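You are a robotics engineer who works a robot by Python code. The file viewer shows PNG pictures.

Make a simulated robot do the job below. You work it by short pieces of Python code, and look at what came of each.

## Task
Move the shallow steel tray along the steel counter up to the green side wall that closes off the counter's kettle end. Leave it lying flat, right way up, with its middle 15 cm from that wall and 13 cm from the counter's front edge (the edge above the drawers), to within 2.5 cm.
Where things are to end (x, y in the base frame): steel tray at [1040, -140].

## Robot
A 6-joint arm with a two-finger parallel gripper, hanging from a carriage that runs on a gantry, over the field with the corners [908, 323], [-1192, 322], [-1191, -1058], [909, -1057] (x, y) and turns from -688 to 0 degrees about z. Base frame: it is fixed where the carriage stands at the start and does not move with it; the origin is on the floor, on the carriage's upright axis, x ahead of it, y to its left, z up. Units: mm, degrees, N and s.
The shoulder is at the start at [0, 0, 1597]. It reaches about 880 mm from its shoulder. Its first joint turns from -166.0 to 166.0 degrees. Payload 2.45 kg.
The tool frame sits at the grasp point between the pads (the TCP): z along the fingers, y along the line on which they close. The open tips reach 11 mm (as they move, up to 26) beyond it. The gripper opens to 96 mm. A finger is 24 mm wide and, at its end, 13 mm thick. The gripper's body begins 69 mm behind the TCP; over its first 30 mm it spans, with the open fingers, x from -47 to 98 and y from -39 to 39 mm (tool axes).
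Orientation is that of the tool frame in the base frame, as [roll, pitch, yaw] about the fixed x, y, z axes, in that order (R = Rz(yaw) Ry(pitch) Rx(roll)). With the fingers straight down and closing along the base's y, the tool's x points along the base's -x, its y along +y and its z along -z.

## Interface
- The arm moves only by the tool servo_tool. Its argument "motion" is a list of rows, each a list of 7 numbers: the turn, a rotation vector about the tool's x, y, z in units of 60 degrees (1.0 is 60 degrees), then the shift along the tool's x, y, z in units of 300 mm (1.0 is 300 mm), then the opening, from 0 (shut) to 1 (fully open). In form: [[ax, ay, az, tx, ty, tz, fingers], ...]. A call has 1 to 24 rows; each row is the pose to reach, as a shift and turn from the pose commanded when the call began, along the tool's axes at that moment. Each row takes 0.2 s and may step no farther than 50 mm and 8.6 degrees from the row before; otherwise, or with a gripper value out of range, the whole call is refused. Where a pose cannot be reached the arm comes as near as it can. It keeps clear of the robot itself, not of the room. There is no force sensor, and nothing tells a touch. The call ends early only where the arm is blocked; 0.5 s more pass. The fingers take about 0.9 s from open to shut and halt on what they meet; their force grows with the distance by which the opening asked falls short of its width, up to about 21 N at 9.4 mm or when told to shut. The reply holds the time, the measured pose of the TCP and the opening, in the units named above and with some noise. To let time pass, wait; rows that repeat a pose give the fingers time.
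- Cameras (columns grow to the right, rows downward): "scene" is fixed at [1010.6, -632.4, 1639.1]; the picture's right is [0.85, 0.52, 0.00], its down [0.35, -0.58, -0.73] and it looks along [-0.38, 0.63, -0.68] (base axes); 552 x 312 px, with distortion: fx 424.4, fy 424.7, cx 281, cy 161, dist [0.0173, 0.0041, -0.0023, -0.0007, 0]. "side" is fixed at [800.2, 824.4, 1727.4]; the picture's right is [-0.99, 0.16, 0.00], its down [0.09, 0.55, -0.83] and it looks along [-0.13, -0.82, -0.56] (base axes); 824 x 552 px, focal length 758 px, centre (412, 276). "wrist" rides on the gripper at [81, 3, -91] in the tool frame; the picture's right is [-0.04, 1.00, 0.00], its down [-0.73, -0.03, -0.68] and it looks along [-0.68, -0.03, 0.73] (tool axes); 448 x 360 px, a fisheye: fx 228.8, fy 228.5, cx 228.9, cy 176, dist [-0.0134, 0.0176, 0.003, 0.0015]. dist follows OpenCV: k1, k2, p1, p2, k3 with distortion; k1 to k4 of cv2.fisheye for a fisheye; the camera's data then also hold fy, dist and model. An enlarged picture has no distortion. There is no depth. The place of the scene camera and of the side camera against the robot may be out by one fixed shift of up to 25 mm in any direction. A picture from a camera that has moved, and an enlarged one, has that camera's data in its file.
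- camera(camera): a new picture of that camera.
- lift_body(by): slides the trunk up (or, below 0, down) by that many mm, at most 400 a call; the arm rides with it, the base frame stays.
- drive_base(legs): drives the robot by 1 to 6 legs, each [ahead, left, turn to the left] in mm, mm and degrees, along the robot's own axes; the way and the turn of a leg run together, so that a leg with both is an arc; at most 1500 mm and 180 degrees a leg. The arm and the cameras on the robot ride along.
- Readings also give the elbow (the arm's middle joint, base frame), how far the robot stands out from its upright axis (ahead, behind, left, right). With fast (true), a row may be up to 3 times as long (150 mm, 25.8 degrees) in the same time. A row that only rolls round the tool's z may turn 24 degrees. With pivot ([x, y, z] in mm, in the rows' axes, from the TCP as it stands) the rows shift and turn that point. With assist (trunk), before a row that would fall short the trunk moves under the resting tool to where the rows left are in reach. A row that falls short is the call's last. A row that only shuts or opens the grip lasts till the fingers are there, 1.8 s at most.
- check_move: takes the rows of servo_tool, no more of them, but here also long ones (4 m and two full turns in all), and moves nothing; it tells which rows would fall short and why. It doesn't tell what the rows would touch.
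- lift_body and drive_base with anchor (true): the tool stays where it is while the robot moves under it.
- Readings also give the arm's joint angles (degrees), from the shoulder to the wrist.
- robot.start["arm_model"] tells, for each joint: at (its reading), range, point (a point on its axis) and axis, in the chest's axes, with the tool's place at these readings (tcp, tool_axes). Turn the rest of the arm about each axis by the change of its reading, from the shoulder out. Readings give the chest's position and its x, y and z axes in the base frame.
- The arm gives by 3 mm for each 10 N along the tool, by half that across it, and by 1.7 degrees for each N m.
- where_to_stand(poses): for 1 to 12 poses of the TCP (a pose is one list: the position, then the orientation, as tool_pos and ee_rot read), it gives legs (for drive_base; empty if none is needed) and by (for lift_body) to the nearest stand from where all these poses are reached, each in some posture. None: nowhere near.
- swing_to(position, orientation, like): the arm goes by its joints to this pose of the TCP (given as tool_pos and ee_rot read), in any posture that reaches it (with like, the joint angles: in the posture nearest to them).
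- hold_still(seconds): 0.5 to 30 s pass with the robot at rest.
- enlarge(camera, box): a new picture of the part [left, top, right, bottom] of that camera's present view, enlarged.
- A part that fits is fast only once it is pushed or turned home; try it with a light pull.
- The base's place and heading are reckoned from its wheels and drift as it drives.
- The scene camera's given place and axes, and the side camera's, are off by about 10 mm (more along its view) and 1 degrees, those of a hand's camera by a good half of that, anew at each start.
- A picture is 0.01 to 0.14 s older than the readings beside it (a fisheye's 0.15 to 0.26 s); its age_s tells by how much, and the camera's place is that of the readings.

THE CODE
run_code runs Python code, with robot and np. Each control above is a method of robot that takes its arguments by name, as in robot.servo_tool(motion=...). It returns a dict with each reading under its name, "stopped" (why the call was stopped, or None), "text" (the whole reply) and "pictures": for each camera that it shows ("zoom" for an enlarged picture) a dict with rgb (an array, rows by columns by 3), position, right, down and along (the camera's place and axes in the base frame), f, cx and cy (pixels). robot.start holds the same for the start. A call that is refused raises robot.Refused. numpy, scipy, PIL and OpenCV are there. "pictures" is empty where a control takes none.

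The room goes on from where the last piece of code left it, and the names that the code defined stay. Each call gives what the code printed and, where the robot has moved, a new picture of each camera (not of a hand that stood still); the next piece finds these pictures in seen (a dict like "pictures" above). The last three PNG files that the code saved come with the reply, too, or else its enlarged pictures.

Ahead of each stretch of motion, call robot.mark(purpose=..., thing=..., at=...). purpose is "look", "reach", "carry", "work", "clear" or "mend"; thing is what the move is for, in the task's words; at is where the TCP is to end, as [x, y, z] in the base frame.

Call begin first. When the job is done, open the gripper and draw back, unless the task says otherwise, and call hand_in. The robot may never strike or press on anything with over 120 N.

Request:
begin()

```text
The code runs in /workdir/runs/start0.
clock: 0.0
tool_pos: [404.9, -309.7, 1189.9]
ee_rot: [-179.9, 0.1, -180.0]
grip_width: 96.1
joint angles: [37.4, 31.9, 0.0, 83.3, 0.0, -115.2, -37.4]
elbow: [173.4, -130.6, 1315.2]
trunk travel left (down, up): [-551.0, 51.0]
robot x, y, heading: [-0.8, -0.2, 0.2]
stands out: [458.0, 97.0, 110.0, 379.0]
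chest position: [0.9, -0.0, 1596.6]
chest axes: [[1.0, 0.0, 0.0], [0.0, 1.0, 0.0], [0.0, 0.0, 1.0]]
at 0 s; pictures: scene, wrist, side
```

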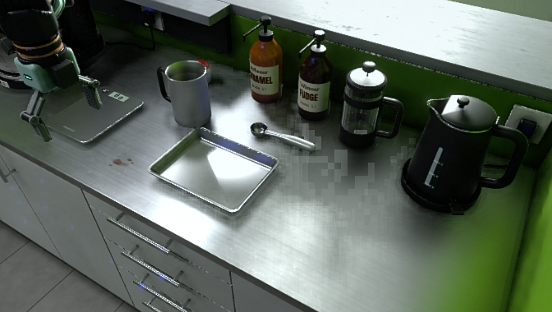

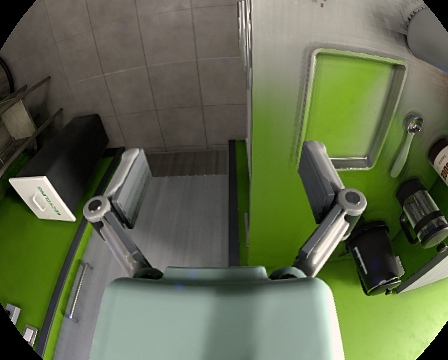

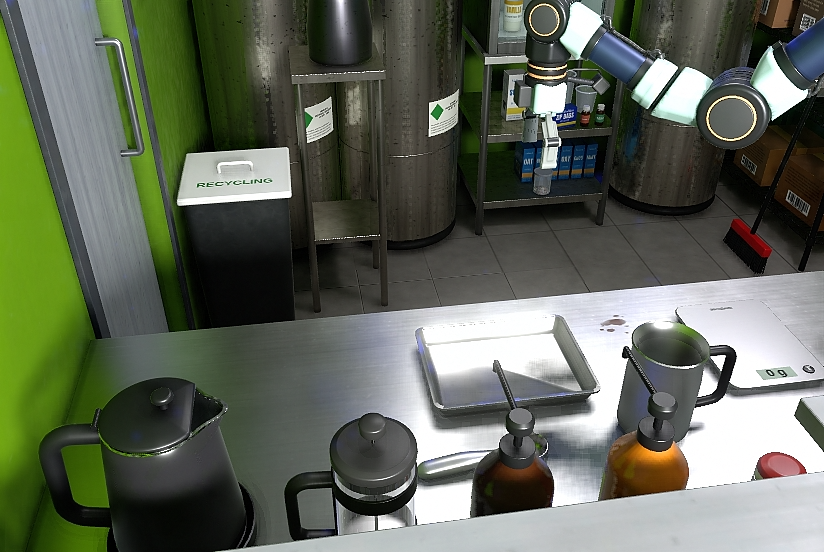

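```python
import json
print(robot.start.keys())
for k,v in robot.start.items():
    if k not in('pictures',): print(k, v)
for c,p in robot.start['pictures'].items():
    print(c,{k:v for k,v in p.items() if k!='rgb'})
from PIL import Image
r=robot.enlarge(camera='scene',box=[130,110,300,230]); zs=r['pictures']['zoom']; print({k:v for k,v in zs.items() if k!='rgb'}, zs['rgb'].shape)
Image.fromarray(zs['rgb']).save('zs.png')
r=robot.enlarge(camera='side',box=[400,290,620,440]); zd=r['pictures']['zoom']; print({k:v for k,v in zd.items() if k!='rgb'}, zd['rgb'].shape)
Image.fromarray(zd['rgb']).save('zd.png')
r=robot.enlarge(camera='wrist',box=[270,20,430,190]); zw=r['pictures']['zoom']; print({k:v for k,v in zw.items() if k!='rgb'}, zw['rgb'].shape)
Image.fromarray(zw['rgb']).save('zw.png')
```

```text
dict_keys(['stopped', 'text', 'clock', 'tool_pos', 'ee_rot', 'grip_width', 'joint angles', 'elbow', 'trunk travel left (down, up)', 'robot x, y, heading', 'stands out', 'chest position', 'chest axes', 'pictures', 'arm_model'])
stopped None
text clock: 0.0
tool_pos: [404.9, -309.7, 1189.9]
ee_rot: [-179.9, 0.1, -180.0]
grip_width: 96.1
joint angles: [37.4, 31.9, 0.0, 83.3, 0.0, -115.2, -37.4]
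elbow: [173.4, -130.6, 1315.2]
trunk travel left (down, up): [-551.0, 51.0]
robot x, y, heading: [-0.8, -0.2, 0.2]
stands out: [458.0, 97.0, 110.0, 379.0]
chest position: [0.9, -0.0, 1596.6]
chest axes: [[1.0, 0.0, 0.0], [0.0, 1.0, 0.0], [0.0, 0.0, 1.0]]
clock 0.0
tool_pos [404.9, -309.7, 1189.9]
ee_rot [-179.9, 0.1, -180.0]
grip_width 96.1
joint angles [37.4, 31.9, 0.0, 83.3, 0.0, -115.2, -37.4]
elbow [173.4, -130.6, 1315.2]
trunk travel left (down, up) [-551.0, 51.0]
robot x, y, heading [-0.8, -0.2, 0.2]
stands out [458.0, 97.0, 110.0, 379.0]
chest position [0.9, -0.0, 1596.6]
chest axes [[1.0, 0.0, 0.0], [0.0, 1.0, 0.0], [0.0, 0.0, 1.0]]
arm_model {'at': [37.38, 31.94, 0.0, 83.32, 0.0, -115.17, -37.38], 'range': [[-164.0, 164.0], [-66.0, 124.0], [0.0, 0.0], [2.0, 147.0], [-164.0, 164.0], [-115.0, 55.0], [-172.0, 172.0]], 'point': [[0.0, 0.0, 100.9], [0.0, 0.0, 0.0], [44.6, -34.1, -90.1], [173.4, -132.5, -281.1], [255.7, -195.4, -272.6], [404.2, -308.9, -184.4], [404.3, -308.9, -254.4]], 'axis': [[0.0, 0.0, -1.0], [-0.6071, -0.7946, 0.0], [0.0, 0.0, 0.0], [-0.6071, -0.7946, 0.0], [0.7186, -0.5491, 0.4267], [-0.6072, -0.7946, 0.0], [0.0012, -0.001, -1.0]], 'slides': [False, False, False, False, False, False, False], 'tcp': [404.5, -309.1, -406.0], 'tool_axes': [[-1.0, 0.0001, -0.0012], [0.0001, 1.0, -0.001], [0.0012, -0.001, -1.0]]}
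scene {'position': array([1010.6, -632.4, 1639.1]), 'right': array([0.8538, 0.5206, 0.    ]), 'down': array([ 0.3532, -0.5792, -0.7347]), 'along': array([-0.3825,  0.6272, -0.6784]), 'f': 424.4, 'cx': 281.0, 'cy': 161.0, 'fy': 424.7, 'dist': array([ 0.0173,  0.0041, -0.0023, -0.0007,  0.    ]), 'model': 'radial', 'age_s': 0.048}
wrist {'position': array([ 322.4, -306.1, 1282.1]), 'right': array([ 4.030e-02,  9.992e-01, -5.000e-04]), 'down': array([ 0.7318, -0.0292,  0.6809]), 'along': array([ 0.6803, -0.0278, -0.7324]), 'f': 228.8, 'cx': 228.9, 'cy': 176.0, 'fy': 228.5, 'dist': array([-0.0134,  0.0176,  0.003 ,  0.0015]), 'model': 'fisheye', 'age_s': 0.228}
side {'position': array([ 800.2,  824.4, 1727.4]), 'right': array([-0.9879,  0.1552,  0.    ]), 'down': array([ 0.0871,  0.5545, -0.8276]), 'along': array([-0.1284, -0.8176, -0.5613]), 'f': 758.3, 'cx': 412.0, 'cy': 276.0, 'age_s': 0.042}
{'position': array([1010.6, -632.4, 1639.1]), 'right': array([0.8538, 0.5206, 0.    ]), 'down': array([ 0.3532, -0.5792, -0.7347]), 'along': array([-0.3825,  0.6272, -0.6784]), 'f': 1113.1, 'cx': 448.4, 'cy': 133.4, 'age_s': 0.048} (315, 552, 3)
{'position': array([ 800.2,  824.4, 1727.4]), 'right': array([-0.9879,  0.1552,  0.    ]), 'down': array([ 0.0871,  0.5545, -0.8276]), 'along': array([-0.1284, -0.8176, -0.5613]), 'f': 2790.6, 'cx': 51.4, 'cy': -51.5, 'age_s': 0.042} (552, 824, 3)
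{'position': array([ 322.4, -306.1, 1282.1]), 'right': array([ 4.030e-02,  9.992e-01, -5.000e-04]), 'down': array([ 0.7318, -0.0292,  0.6809]), 'along': array([ 0.6803, -0.0278, -0.7324]), 'f': 332.6, 'cx': -60.6, 'cy': 407.2, 'age_s': 0.228} (448, 448, 3)
at 0 s; pictures: zs.png, zd.png, zw.png
```

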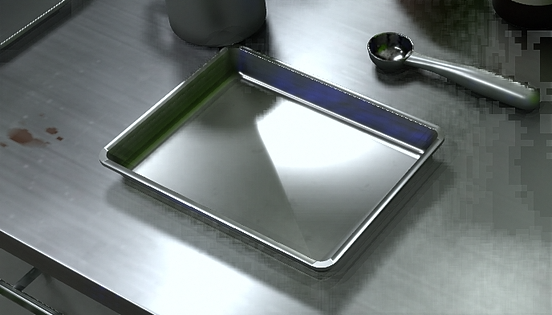

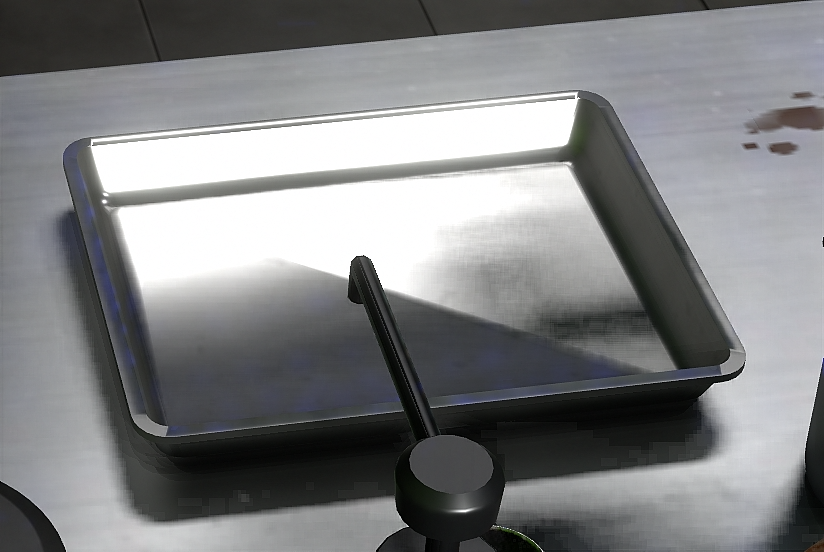

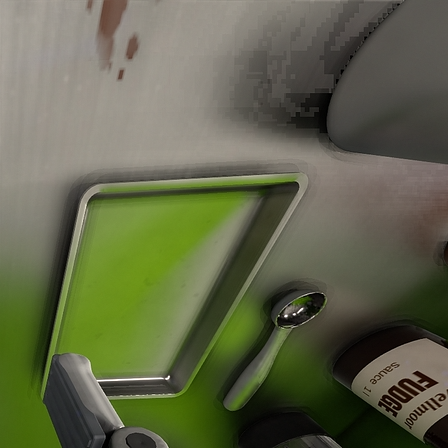

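```python
import cv2
def ray(p,u,v):
    if p.get('model')=='fisheye':
        K=np.array([[p['f'],0,p['cx']],[0,p['fy'],p['cy']],[0,0,1]])
        x,y=cv2.fisheye.undistortPoints(np.array([[[u,v]]],float),K,np.array(p['dist'],float))[0,0]
    elif p.get('model')=='radial':
        K=np.array([[p['f'],0,p['cx']],[0,p['fy'],p['cy']],[0,0,1]])
        x,y=cv2.undistortPoints(np.array([[[u,v]]],float),K,np.array(p['dist'],float))[0,0]
    else:
        x,y=(u-p['cx'])/p['f'],(v-p['cy'])/p['f']
    d=x*np.array(p['right'])+y*np.array(p['down'])+np.array(p['along'])
    return np.array(p['position'],float), d/np.linalg.norm(d)
def tri(rs):
    A=np.zeros((3,3));b=np.zeros(3)
    for o,d in rs:
        M=np.eye(3)-np.outer(d,d);A+=M;b+=M@o
    X=np.linalg.solve(A,b)
    return X,[round(float(np.linalg.norm(np.cross(X-o,d))),1) for o,d in rs]
def onz(p,u,v,z):
    o,d=ray(p,u,v);return o+d*(z-o[2])/d[2]
def proj(p,X):
    q=np.array(X,float)-p['position'];c=np.array([q@p['right'],q@p['down'],q@p['along']])
    if p.get('model')=='fisheye':
        K=np.array([[p['f'],0,p['cx']],[0,p['fy'],p['cy']],[0,0,1]])
        return cv2.fisheye.projectPoints(c.reshape(1,1,3),np.zeros(3),np.zeros(3),K,np.array(p['dist'],float))[0][0,0]
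    if p.get('model')=='radial':
        K=np.array([[p['f'],0,p['cx']],[0,p['fy'],p['cy']],[0,0,1]])
        return cv2.projectPoints(c.reshape(1,1,3),np.zeros(3),np.zeros(3),K,np.array(p['dist'],float))[0][0,0]
    return np.array([p['cx']+p['f']*c[0]/c[2],p['cy']+p['f']*c[1]/c[2]])
np.set_printoptions(precision=1,suppress=True)
C={'--':((97,157),(598,88),(83,180)),'-+':((236,43),(755,374),(312,170)),'++':((448,133),(135,445),(192,400)),'+-':((323,272),(60,140),None)}
for k,(a,b,c) in C.items():
    print(k,'s+d',tri([ray(zs,*a),ray(zd,*b)]))
    if c: print('   s+w',tri([ray(zs,*a),ray(zw,*c)]),'d+w',tri([ray(zd,*b),ray(zw,*c)]))
print('stain', tri([ray(zs,52,130),ray(zd,750,146)]), tri([ray(zs,52,130),ray(zw,121,74)]), tri([ray(zd,750,146),ray(zw,121,74)]))
r=robot.enlarge(camera='side',box=[0,270,330,490]); zd2=r['pictures']['zoom'];Image.fromarray(zd2['rgb']).save('zd2.png')
r=robot.enlarge(camera='scene',box=[280,140,552,312]); zs2=r['pictures']['zoom'];Image.fromarray(zs2['rgb']).save('zs2.png')
r=robot.enlarge(camera='wrist',box=[220,120,420,320]); zw2=r['pictures']['zoom'];Image.fromarray(zw2['rgb']).save('zw2.png')
```

```text
-- s+d (array([ 373.2, -179.7,  938.2]), [10.2, 10.2])
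   s+w (array([ 376.5, -190. ,  956.3]), [0.8, 0.8]) d+w (array([ 380.2, -181.2,  929.5]), [0.4, 0.4])
-+ s+d (array([370.2,  17.9, 935.4]), [9.4, 9.4])
   s+w (array([377.6,  -1.5, 954.3]), [4.0, 4.0]) d+w (array([379.4,  17.7, 928.6]), [2.3, 2.3])
++ s+d (array([627.4,  17.5, 934.1]), [13.3, 13.3])
   s+w (array([622.7,   6.3, 955.8]), [5.0, 5.0]) d+w (array([641.6,  29.7, 939. ]), [0.1, 0.1])
+- s+d (array([ 627.7, -180.5,  936.7]), [12.2, 12.2])
stain (array([ 296.8, -161.2,  914.3]), [16.6, 16.6]) (array([ 314.8, -181.6,  955.1]), [1.9, 1.9]) (array([ 311.7, -158.7,  903.6]), [2.6, 2.6])
at 0 s; pictures: zd2.png, zs2.png, zw2.png
```

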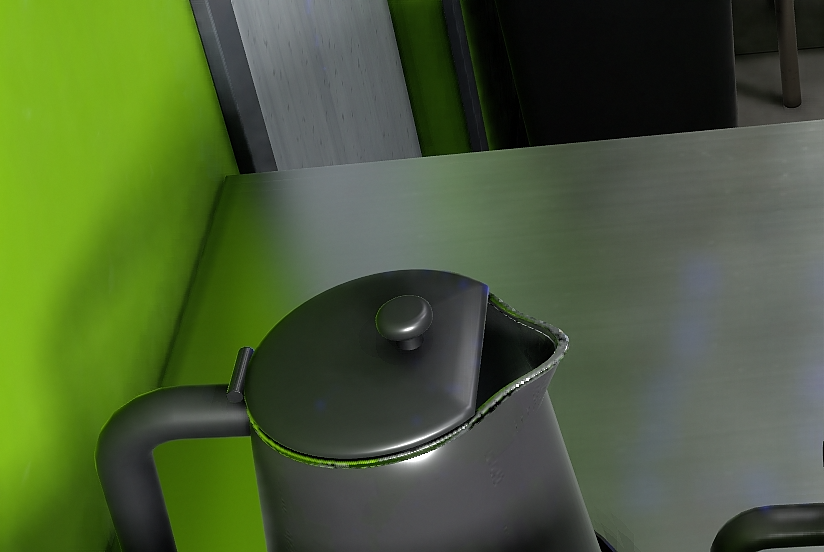

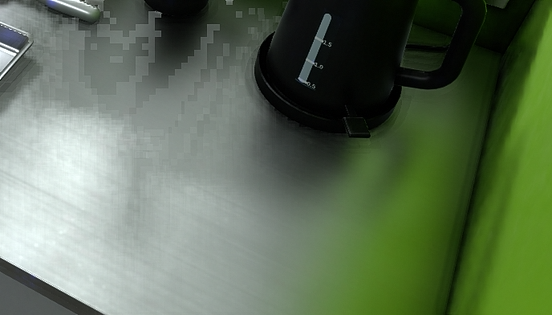

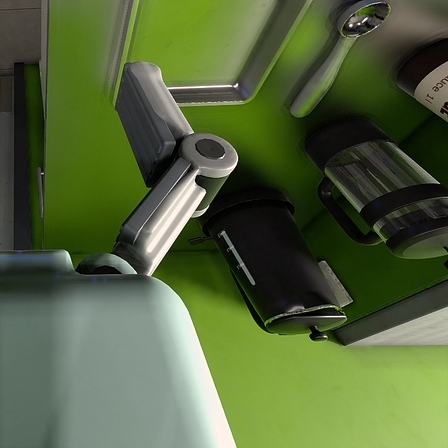

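```python
from scipy.spatial.transform import Rotation as Rot
P0=robot.start['pictures']
for z in (900,910):
    print('z',z)
    print(' side edge',onz(zd2,226,176,z),onz(zd2,823,120,z),onz(zd,0,76,z),onz(zd,823,1,z),'wall',onz(zd2,160,385,z))
    print(' scene edge',onz(zs2,0,257,z),onz(zs2,108,314,z),onz(zs,0,229,z),onz(zs,140,314,z),'wall',onz(zs2,446,312,z),onz(zs2,502,55,z))
    print(' kettle base',onz(zs2,255,75,z),onz(zs2,280,115,z),onz(zs2,330,133,z),onz(zs2,358,137,z+25),onz(zs2,385,122,z))
    print(' scoop',onz(zs,392,55,z+10),onz(zs,538,103,z+5))
    print(' wrist edge',onz(P0['wrist'],252,20,z),onz(P0['wrist'],251,100,z),onz(P0['wrist'],249,200,z), onz(zw2,46,100,z))
def Rm(e): return Rot.from_euler('xyz',e,degrees=True).as_matrix()
R0=Rm(robot.start['ee_rot']);p0=np.array(robot.start['tool_pos'])
def row(dp,g,R=R0,rv=(0,0,0)): return [*(np.array(rv)/60),*(R.T@np.array(dp,float)/300),g]
for dx in (100,130):
    rows=[row(np.array(t)-[dx,0,0]-p0,.5) for t in ([507,-177,1020],[507,-177,930],[560,-177,930],[560,-177,1080])]
    print(dx,robot.check_move(motion=rows)['text'])
print(robot.where_to_stand(poses=[[507,-177,930,180,0,180],[1040,-235,930,180,0,180]])['text'])
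r=robot.enlarge(camera='side',box=[480,60,620,210]); zd3=r['pictures']['zoom'];Image.fromarray(zd3['rgb']).save('zd3.png')
r=robot.enlarge(camera='scene',box=[0,40,140,150]); zs3=r['pictures']['zoom'];Image.fromarray(zs3['rgb']).save('zs3.png')
r=robot.enlarge(camera='side',box=[550,305,640,415]); zd4=r['pictures']['zoom'];Image.fromarray(zd4['rgb']).save('zd4.png')
print(proj(zd3,p0),proj(zs3,p0))
```

```text
z 900
 side edge [1190.6 -272.5  900. ] [ 778.  -272.3  900. ] [ 653.5 -273.7  900. ] [ 226.6 -271.8  900. ] wall [1191.7  -69.9  900. ]
 scene edge [ 741.4 -265.   900. ] [ 870.7 -262.6  900. ] [ 316.7 -265.9  900. ] [ 490.1 -271.9  900. ] wall [1162.7  -82.   900. ] [1157.   354.8  900. ]
 kettle base [881.1 141.5 900. ] [932.6  89.6 900. ] [995.1  93.  900. ] [1025.9   79.6  925. ] [1049.   146.9  900. ]
 scoop [486.3 114.1 910. ] [650.  131.4 905. ]
 wrist edge [ 347.8 -271.4  900. ] [ 492.1 -273.3  900. ] [ 762.8 -272.9  900. ] [ 649.6 -270.4  900. ]
z 910
 side edge [1185.9 -259.2  910. ] [ 778.3 -259.1  910. ] [ 655.3 -260.4  910. ] [ 233.5 -258.5  910. ] wall [1187.   -59.1  910. ]
 scene edge [ 745. -270.  910.] [ 872.5 -267.6  910. ] [ 326.1 -270.8  910. ] [ 497.1 -276.8  910. ] wall [1160.6  -89.5  910. ] [1155.   341.4  910. ]
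 kettle base [882.9 131.  910. ] [933.7  79.9 910. ] [995.3  83.2 910. ] [1025.7   69.6  935. ] [1048.5  136.4  910. ]
 scoop [493.5 103.9 920. ] [654.9 120.9 915. ]
 wrist edge [ 347.2 -272.3  910. ] [ 487.7 -274.2  910. ] [ 751.3 -273.7  910. ] [ 641.  -271.3  910. ]
100 every row is in reach
130 every row is in reach
legs: [[600.0, -75.0, 0.0]]
by: -200.0
[372.  318.5] [233.5 227.8]
at 0 s; pictures: scene, wrist, side, zd3.png, zs3.png, zd4.png
```

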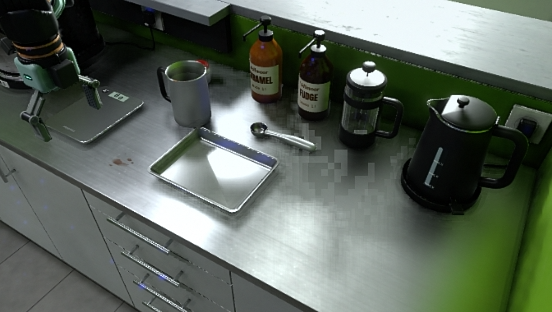

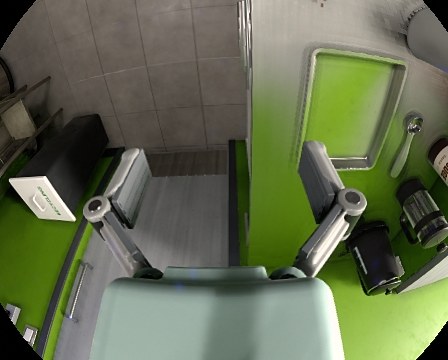

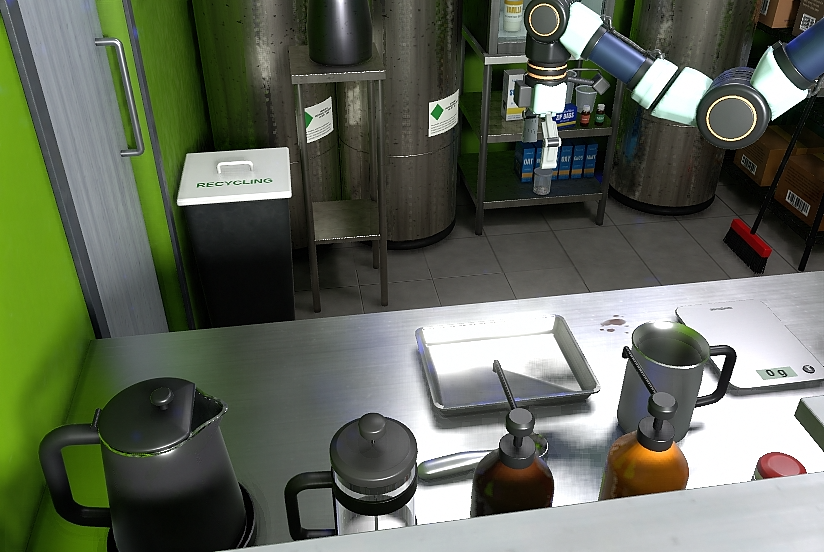

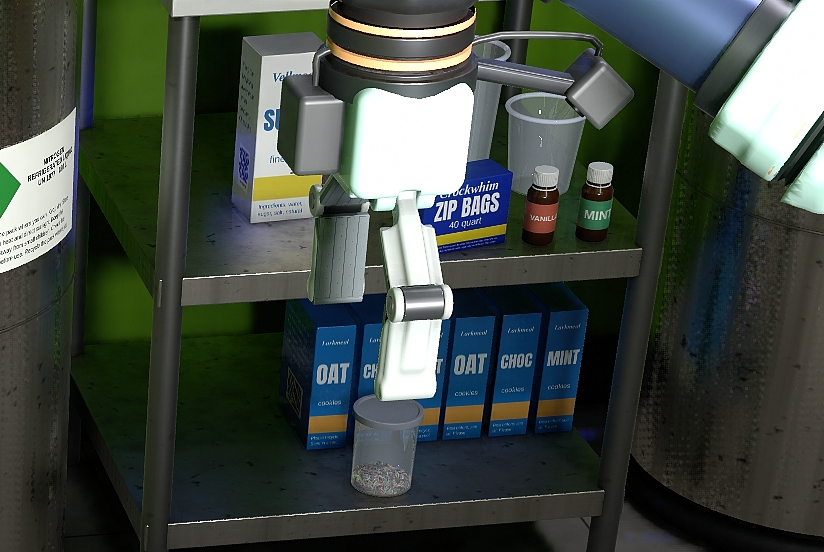

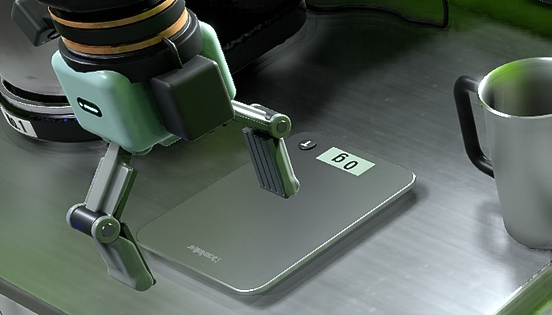

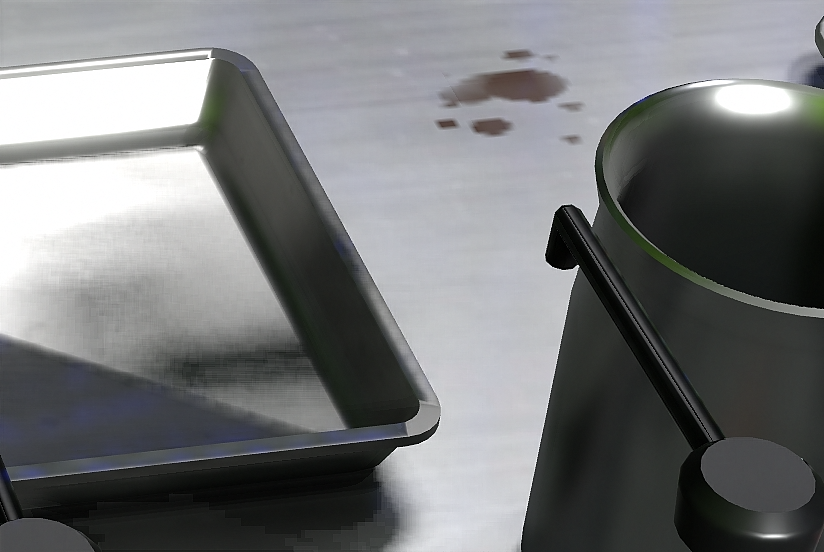

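```python
RD=Rm([180,0,180])
def show(r):
    print({k:r[k] for k in ('stopped','clock','tool_pos','ee_rot','grip_width','joint angles','elbow','robot x, y, heading','chest position') if k in r})
def go(cur,target,g0,g1,n,Rt=RD,hold=0):
    p=np.array(cur['tool_pos']);R=Rm(cur['ee_rot'])
    rv=Rot.from_matrix(R.T@Rt).as_rotvec(degrees=True) if Rt is not None else np.zeros(3)
    rows=[]
    for i in range(1,n+1):
        s=i/n; s=0.5*s+0.5*(0.5-0.5*np.cos(np.pi*s))
        rows.append([float(x) for x in row((np.array(target)-p)*s,g0+(g1-g0)*s,R,rv*s)])
    rows+= [rows[-1]]*hold
    return robot.servo_tool(motion=rows)
robot.mark(purpose='reach',thing='steel tray',at=[507,-177,1000])
r=robot.drive_base(legs=[[120,0,0]]);show(r)
cur=go(r,[507,-177,1000],1.0,0.45,8);show(cur)
W1=robot.camera(camera='wrist')['pictures']['wrist'];print({k:v for k,v in W1.items() if k!='rgb'})
Image.fromarray(W1['rgb']).resize((1344,1080),Image.LANCZOS).save('w1.png')
```

```text
{'stopped': None, 'clock': 1.4, 'tool_pos': [523.2, -308.8, 1190.8], 'ee_rot': [-179.9, 0.0, -180.0], 'grip_width': 96.1, 'joint angles': [37.4, 31.9, 0.0, 83.3, 0.0, -115.2, -37.4], 'elbow': [288.5, -130.4, 1315.9], 'robot x, y, heading': [120.7, -0.0, 0.0], 'chest position': [118.4, 0.3, 1596.6]}
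{'stopped': None, 'clock': 3.5, 'tool_pos': [508.6, -177.7, 1000.3], 'ee_rot': [-179.8, -0.2, 179.9], 'grip_width': 43.3, 'joint angles': [24.4, 14.6, 0.0, 74.4, -0.2, -89.1, -24.4], 'elbow': [233.2, -50.5, 1264.1], 'robot x, y, heading': [121.2, -0.0, 0.0], 'chest position': [118.4, 0.2, 1597.0]}
{'position': array([ 426.3, -174.1, 1092.1]), 'right': array([ 0.,  1., -0.]), 'down': array([ 0.7, -0. ,  0.7]), 'along': array([ 0.7, -0. , -0.7]), 'f': 228.8, 'cx': 228.9, 'cy': 176.0, 'fy': 228.5, 'dist': array([-0.,  0.,  0.,  0.]), 'model': 'fisheye', 'age_s': 0.204}
at 3 s; pictures: scene, wrist, side, w1.png
```

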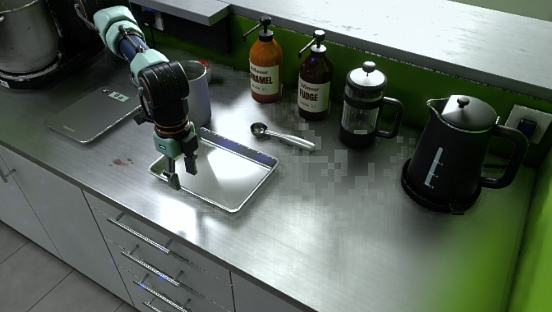

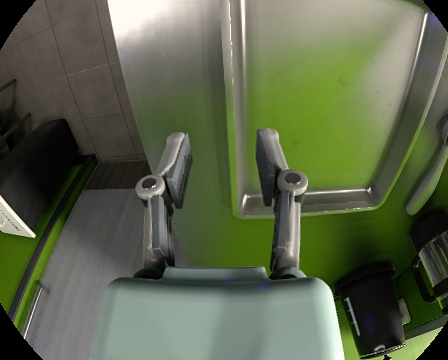

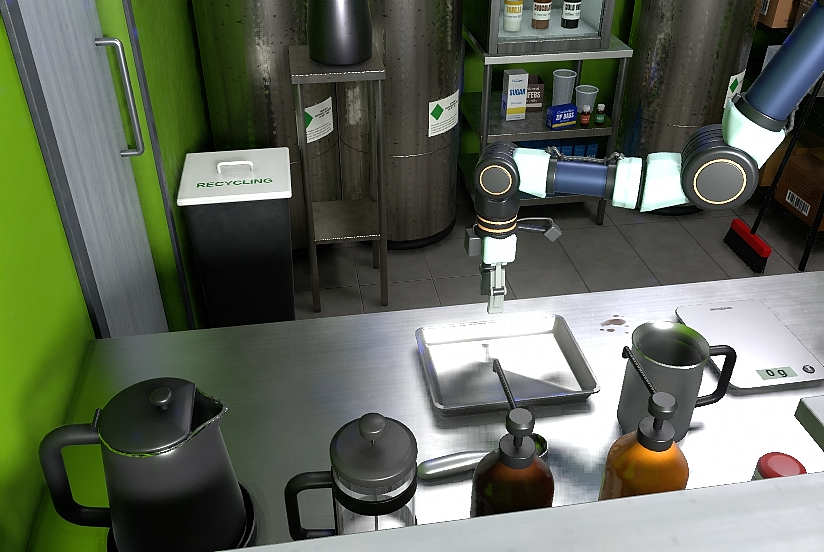

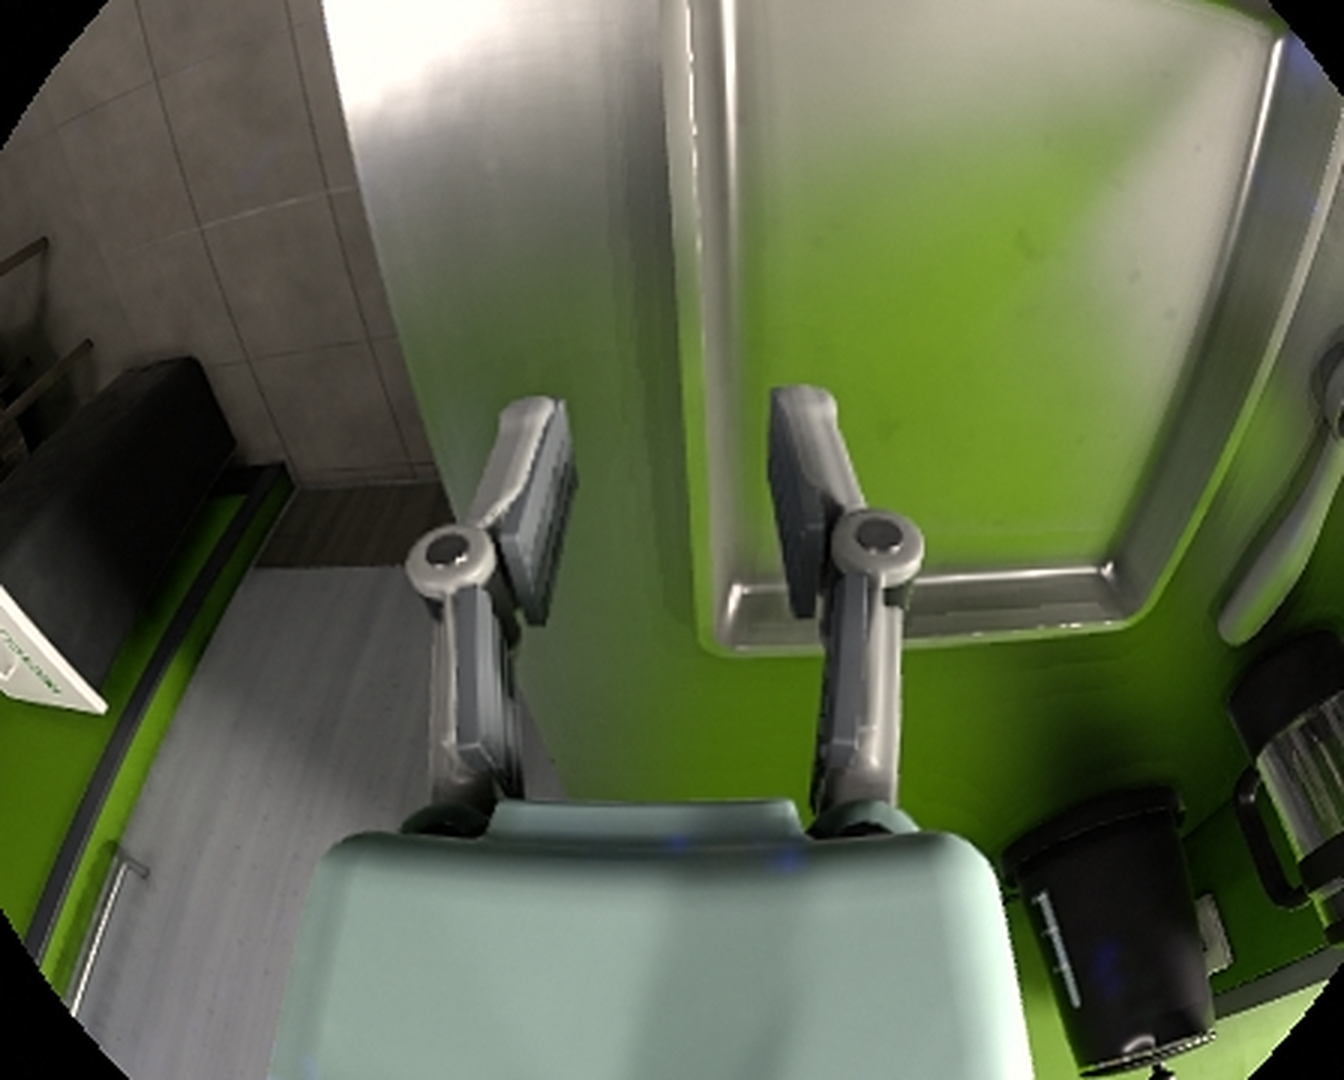

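```python
def w(u,v): return ((u+.5)/3-.5,(v+.5)/3-.5)
for z in (920,927,934):
    print(z,'outer',[onz(W1,*w(*q),z) for q in [(665,100),(678,300),(690,500),(698,630)]])
    print('  inner',[onz(W1,*w(*q),z) for q in [(692,100),(702,300),(714,620)]])
    print('  far',[onz(W1,*w(*q),z) for q in [(760,657),(1100,631),(1180,555),(1290,330)]])
for z in (900,905):
    print(z,'floor corners',[onz(W1,*w(*q),z) for q in [(735,590),(1108,570),(1280,42),(730,100)]])
    print(' edge',[onz(W1,*w(*q),z) for q in [(325,10),(360,190),(420,410)]])
# two wrist views
print('++ rim',tri([ray(zw,192,400),ray(W1,*w(1143,628))]))
print('++ floor',tri([ray(zw,168,379),ray(W1,*w(1108,570))]))
print('scoop end',tri([ray(zw,228,408),ray(W1,*w(1230,643))]))
r=robot.enlarge(camera='side',box=[440,220,560,350]); zd5=r['pictures']['zoom'];Image.fromarray(zd5['rgb']).save('zd5.png')
r=robot.enlarge(camera='scene',box=[130,120,250,220]); zs5=r['pictures']['zoom'];Image.fromarray(zs5['rgb']).save('zs5.png')
r=robot.enlarge(camera='wrist',box=[160,90,320,240]); zw5=r['pictures']['zoom'];Image.fromarray(zw5['rgb']).resize((896,896)).save('zw5.png')
p=np.array(cur['tool_pos'])
for dy in(-21.6,21.6,34.6):
    for dx in (-12,12): print(dx,dy,proj(zd5,p+[dx,dy,-24]),proj(zs5,p+[dx,dy,-24]),2*proj(zw5,p+[dx,dy,-24]))
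```

```text
920 outer [array([ 446.1, -180.7,  920. ]), array([ 500.8, -180.2,  920. ]), array([ 571.6, -179.8,  920. ]), array([ 639.2, -179.2,  920. ])]
  inner [array([ 446.4, -174.3,  920. ]), array([ 501. , -173.8,  920. ]), array([ 633.3, -172.8,  920. ])]
  far [array([ 658.6, -153.8,  920. ]), array([656.5,   8.2, 920. ]), array([608.1,  31.2, 920. ]), array([497.9,  33.6, 920. ])]
927 outer [array([ 445.3, -180.5,  927. ]), array([ 497.7, -180. ,  927. ]), array([ 565.7, -179.5,  927. ]), array([ 630.6, -179. ,  927. ])]
  inner [array([ 445.6, -174.3,  927. ]), array([ 498. , -173.8,  927. ]), array([ 624.8, -172.8,  927. ])]
  far [array([ 649.2, -154.6,  927. ]), array([647.2,   0.8, 927. ]), array([600.7,  22.8, 927. ]), array([495. ,  25.2, 927. ])]
934 outer [array([ 444.5, -180.2,  934. ]), array([ 494.7, -179.7,  934. ]), array([ 559.8, -179.3,  934. ]), array([ 621.9, -178.8,  934. ])]
  inner [array([ 444.8, -174.3,  934. ]), array([ 494.9, -173.8,  934. ]), array([ 616.4, -172.9,  934. ])]
  far [array([ 639.7, -155.4,  934. ]), array([637.8,  -6.6, 934. ]), array([593.3,  14.5, 934. ]), array([492.1,  16.7, 934. ])]
900 floor corners [array([ 638.1, -163.6,  900. ]), array([636.5,  13.1, 900. ]), array([405. ,   9.9, 900. ]), array([ 449.1, -164.3,  900. ])]
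 edge [array([ 407.1, -272.5,  900. ]), array([ 463.1, -272.9,  900. ]), array([ 543.1, -272.4,  900. ])]
905 floor corners [array([ 632.6, -163.9,  905. ]), array([631. ,   8.2, 905. ]), array([405.5,   5.1, 905. ]), array([ 448.5, -164.6,  905. ])]
 edge [array([ 407.6, -270. ,  905. ]), array([ 462.1, -270.3,  905. ]), array([ 540. , -269.9,  905. ])]
++ rim (array([663.9,  46.8, 915.5]), [5.0, 5.0])
++ floor (array([629.5,   7.5, 906.4]), [0.6, 0.6])
scoop end (array([671.6, 102.1, 926.2]), [0.3, 0.3])
-12 -21.6 [388.3 306.1] [251.  208.1] [188.8 288.7]
12 -21.6 [330.2 311.5] [278.  221.4] [217.1 449.9]
-12 21.6 [415.2 369.1] [291.7 170.5] [565.5 275.7]
12 21.6 [355.5 374.8] [318.3 183. ] [552.9 439.7]
-12 34.6 [423.6 388.8] [303.5 159.6] [680.3 271.8]
12 34.6 [363.4 394.5] [330.  171.9] [655.1 436.6]
at 3 s; pictures: zd5.png, zs5.png, zw5.png
```

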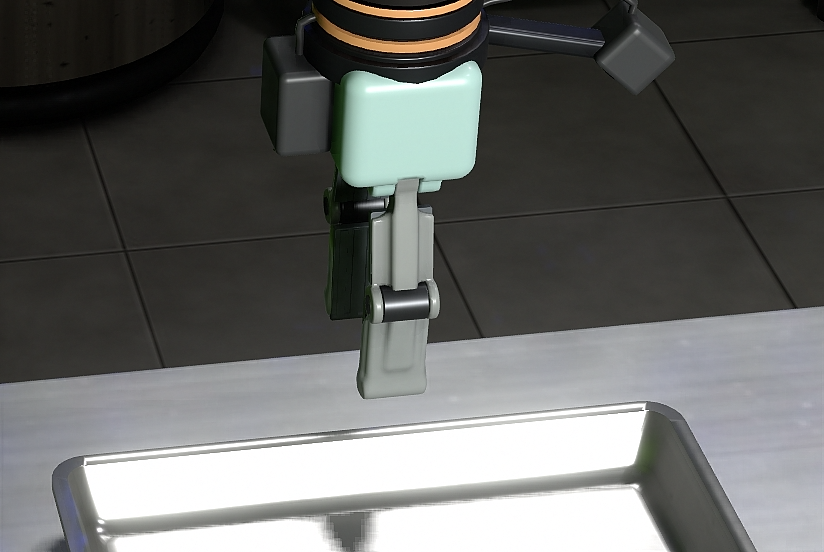

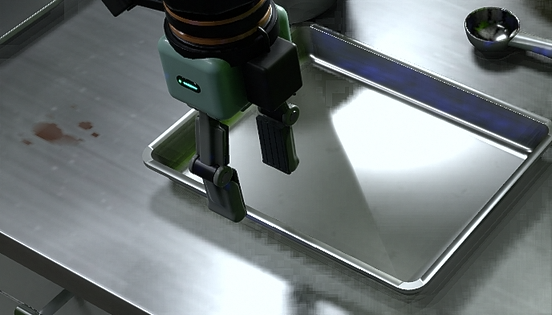

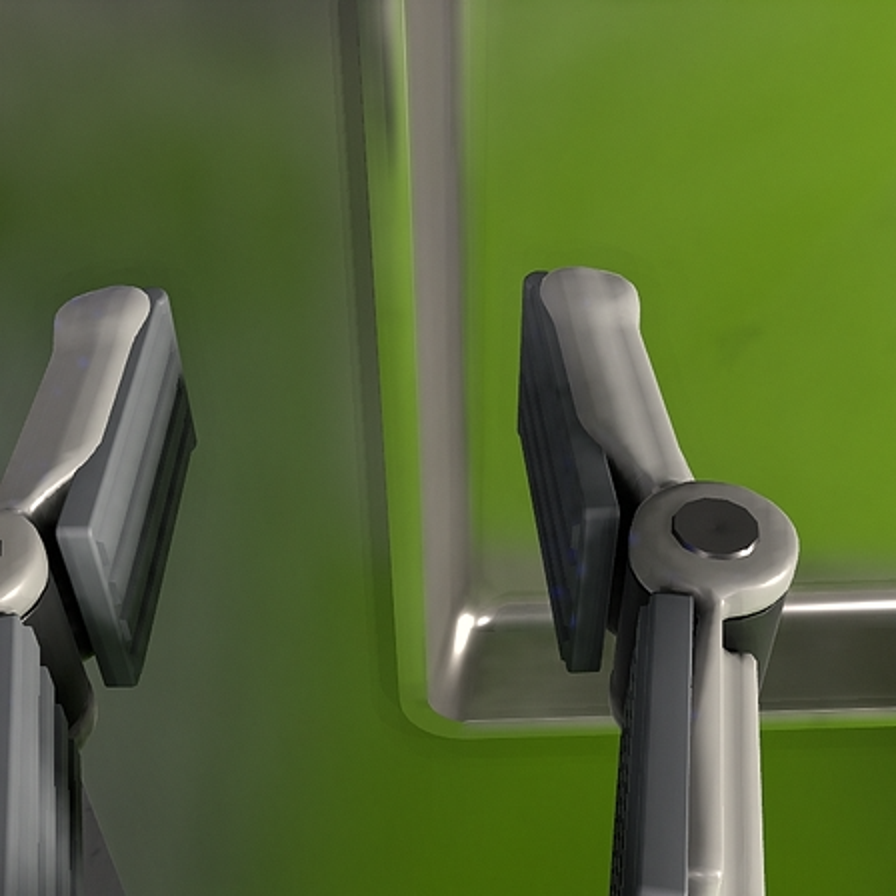

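```python
robot.mark(purpose='reach',thing='steel tray',at=[512,-172,939])
cur=go(cur,[512,-172,939],0.45,0.40,4);show(cur)
cur=robot.servo_tool(motion=[[0,0,0,0,0,0,0.0]]);show(cur)
W2=robot.camera(camera='wrist')['pictures']['wrist']
Image.fromarray(W2['rgb']).resize((1344,1080),Image.LANCZOS).save('w2.png')
r=robot.enlarge(camera='side',box=[400,270,620,430]); zd6=r['pictures']['zoom'];Image.fromarray(zd6['rgb']).save('zd6.png')
r=robot.enlarge(camera='scene',box=[130,120,300,230]); zs6=r['pictures']['zoom'];Image.fromarray(zs6['rgb']).resize((1104,630),Image.LANCZOS).save('zs6.png')
```

```text
{'stopped': None, 'clock': 4.6, 'tool_pos': [510.4, -170.6, 938.7], 'ee_rot': [179.7, 0.0, 179.9], 'grip_width': 39.3, 'joint angles': [23.7, 17.7, 0.0, 58.2, 0.2, -76.0, -23.6], 'elbow': [249.1, -56.2, 1271.4], 'robot x, y, heading': [121.2, -0.0, 0.0], 'chest position': [118.4, 0.2, 1597.0]}
{'stopped': None, 'clock': 5.6, 'tool_pos': [510.9, -171.1, 939.9], 'ee_rot': [178.9, 0.1, 180.0], 'grip_width': 8.3, 'joint angles': [24.1, 17.8, 0.0, 58.2, 1.0, -76.3, -24.3], 'elbow': [250.2, -60.9, 1272.0], 'robot x, y, heading': [121.2, -0.0, 0.0], 'chest position': [118.4, 0.1, 1597.0]}
at 6 s; pictures: scene, wrist, side, w2.png, zd6.png, zs6.png
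```

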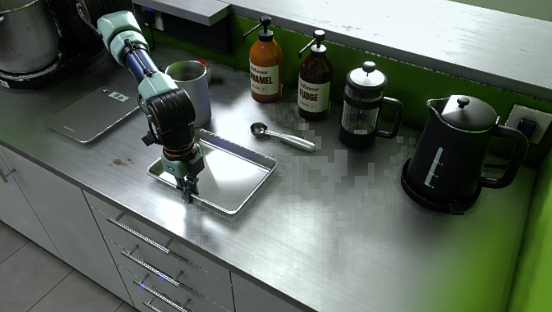

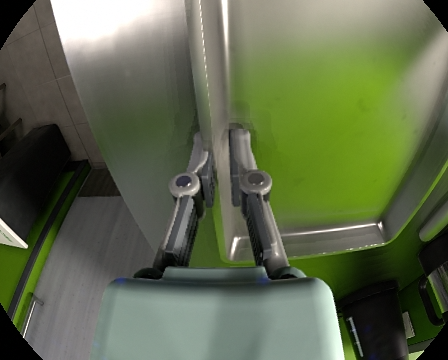

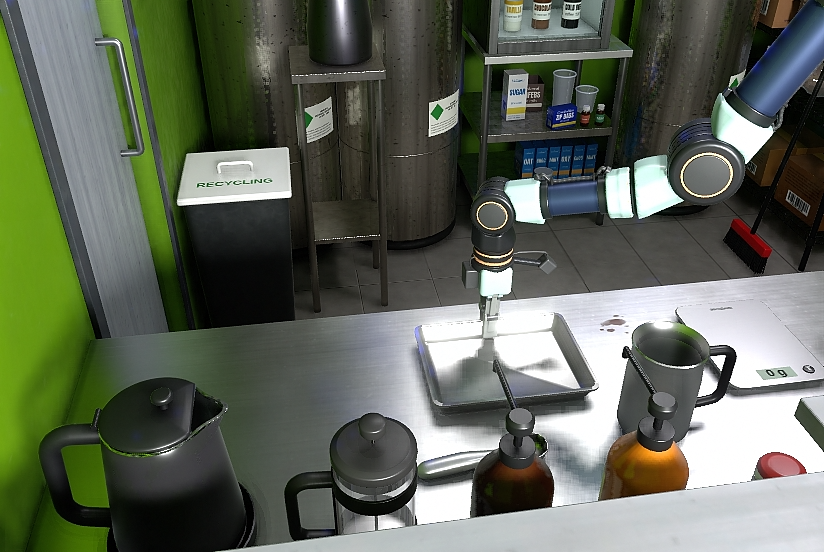

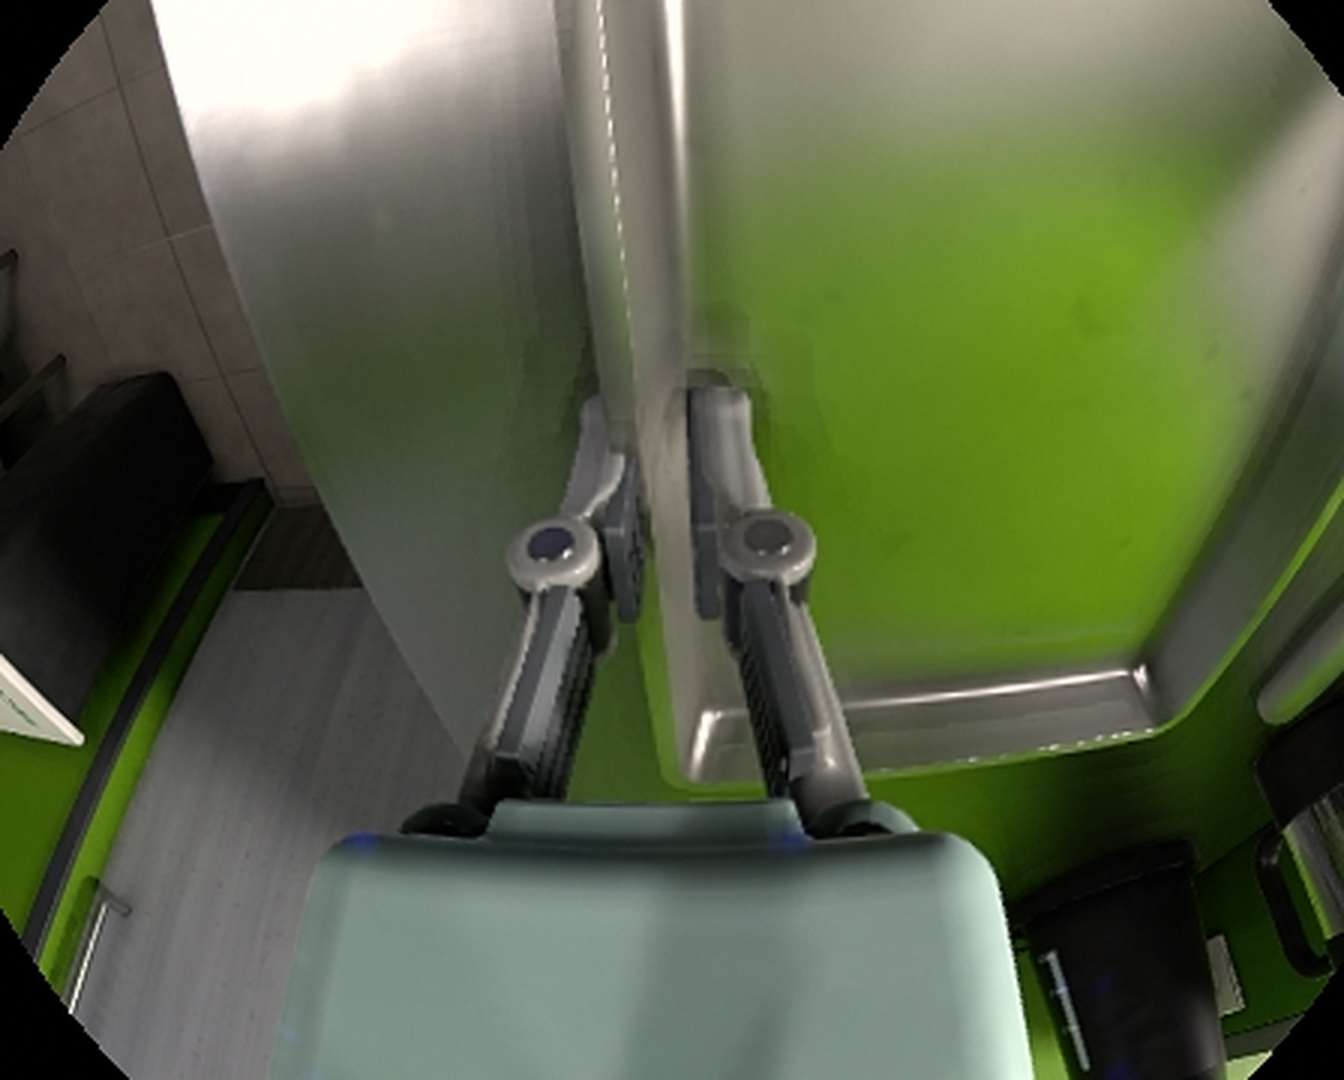

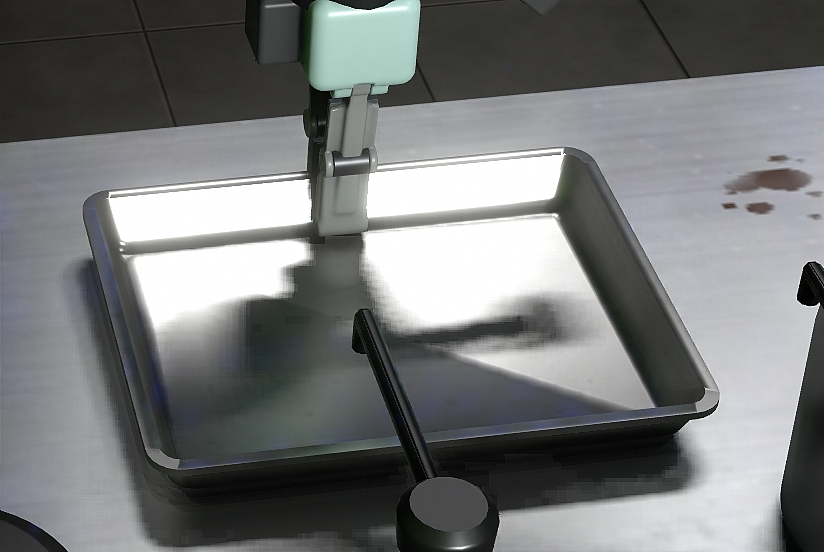

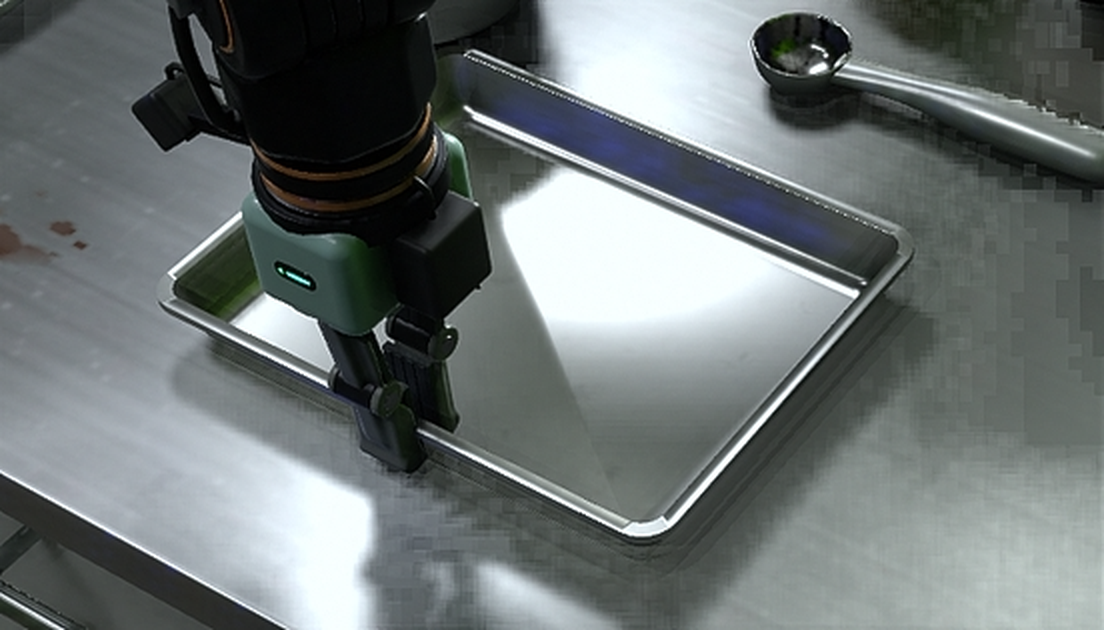

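```python
c6=[onz(zd6,*q,930) for q in [(80,193),(583,145),(727,414),(153,476)]];print(c6,np.mean(c6,0))
robot.mark(purpose='work',thing='steel tray',at=[1038,-229,940])
cur=robot.drive_base(legs=[[480,-53,0]]);show(cur)
W3=robot.camera(camera='wrist')['pictures']['wrist']
Image.fromarray(W3['rgb']).resize((1344,1080),Image.LANCZOS).save('w3.png')
r=robot.enlarge(camera='side',box=[60,290,330,470]); zd7=r['pictures']['zoom'];Image.fromarray(zd7['rgb']).save('zd7.png')
r=robot.enlarge(camera='scene',box=[280,160,552,312]); zs7=r['pictures']['zoom'];Image.fromarray(zs7['rgb']).resize((1104,630),Image.LANCZOS).save('zs7.png')
```

```text
[array([ 638.4, -186.5,  930. ]), array([ 380., -186.,  930.]), array([379.3,  15.6, 930. ]), array([638.4,  14.5, 930. ])] [509.  -85.6 930. ]
{'stopped': None, 'clock': 8.5, 'tool_pos': [993.3, -224.6, 940.6], 'ee_rot': [179.0, 0.2, -180.0], 'grip_width': 8.3, 'joint angles': [24.1, 17.7, 0.0, 58.3, 1.2, -76.2, -24.4], 'elbow': [731.5, -113.5, 1270.6], 'robot x, y, heading': [600.9, -55.2, 0.0], 'chest position': [601.0, -53.8, 1597.2]}
at 9 s; pictures: scene, wrist, side, w3.png, zd7.png, zs7.png
```

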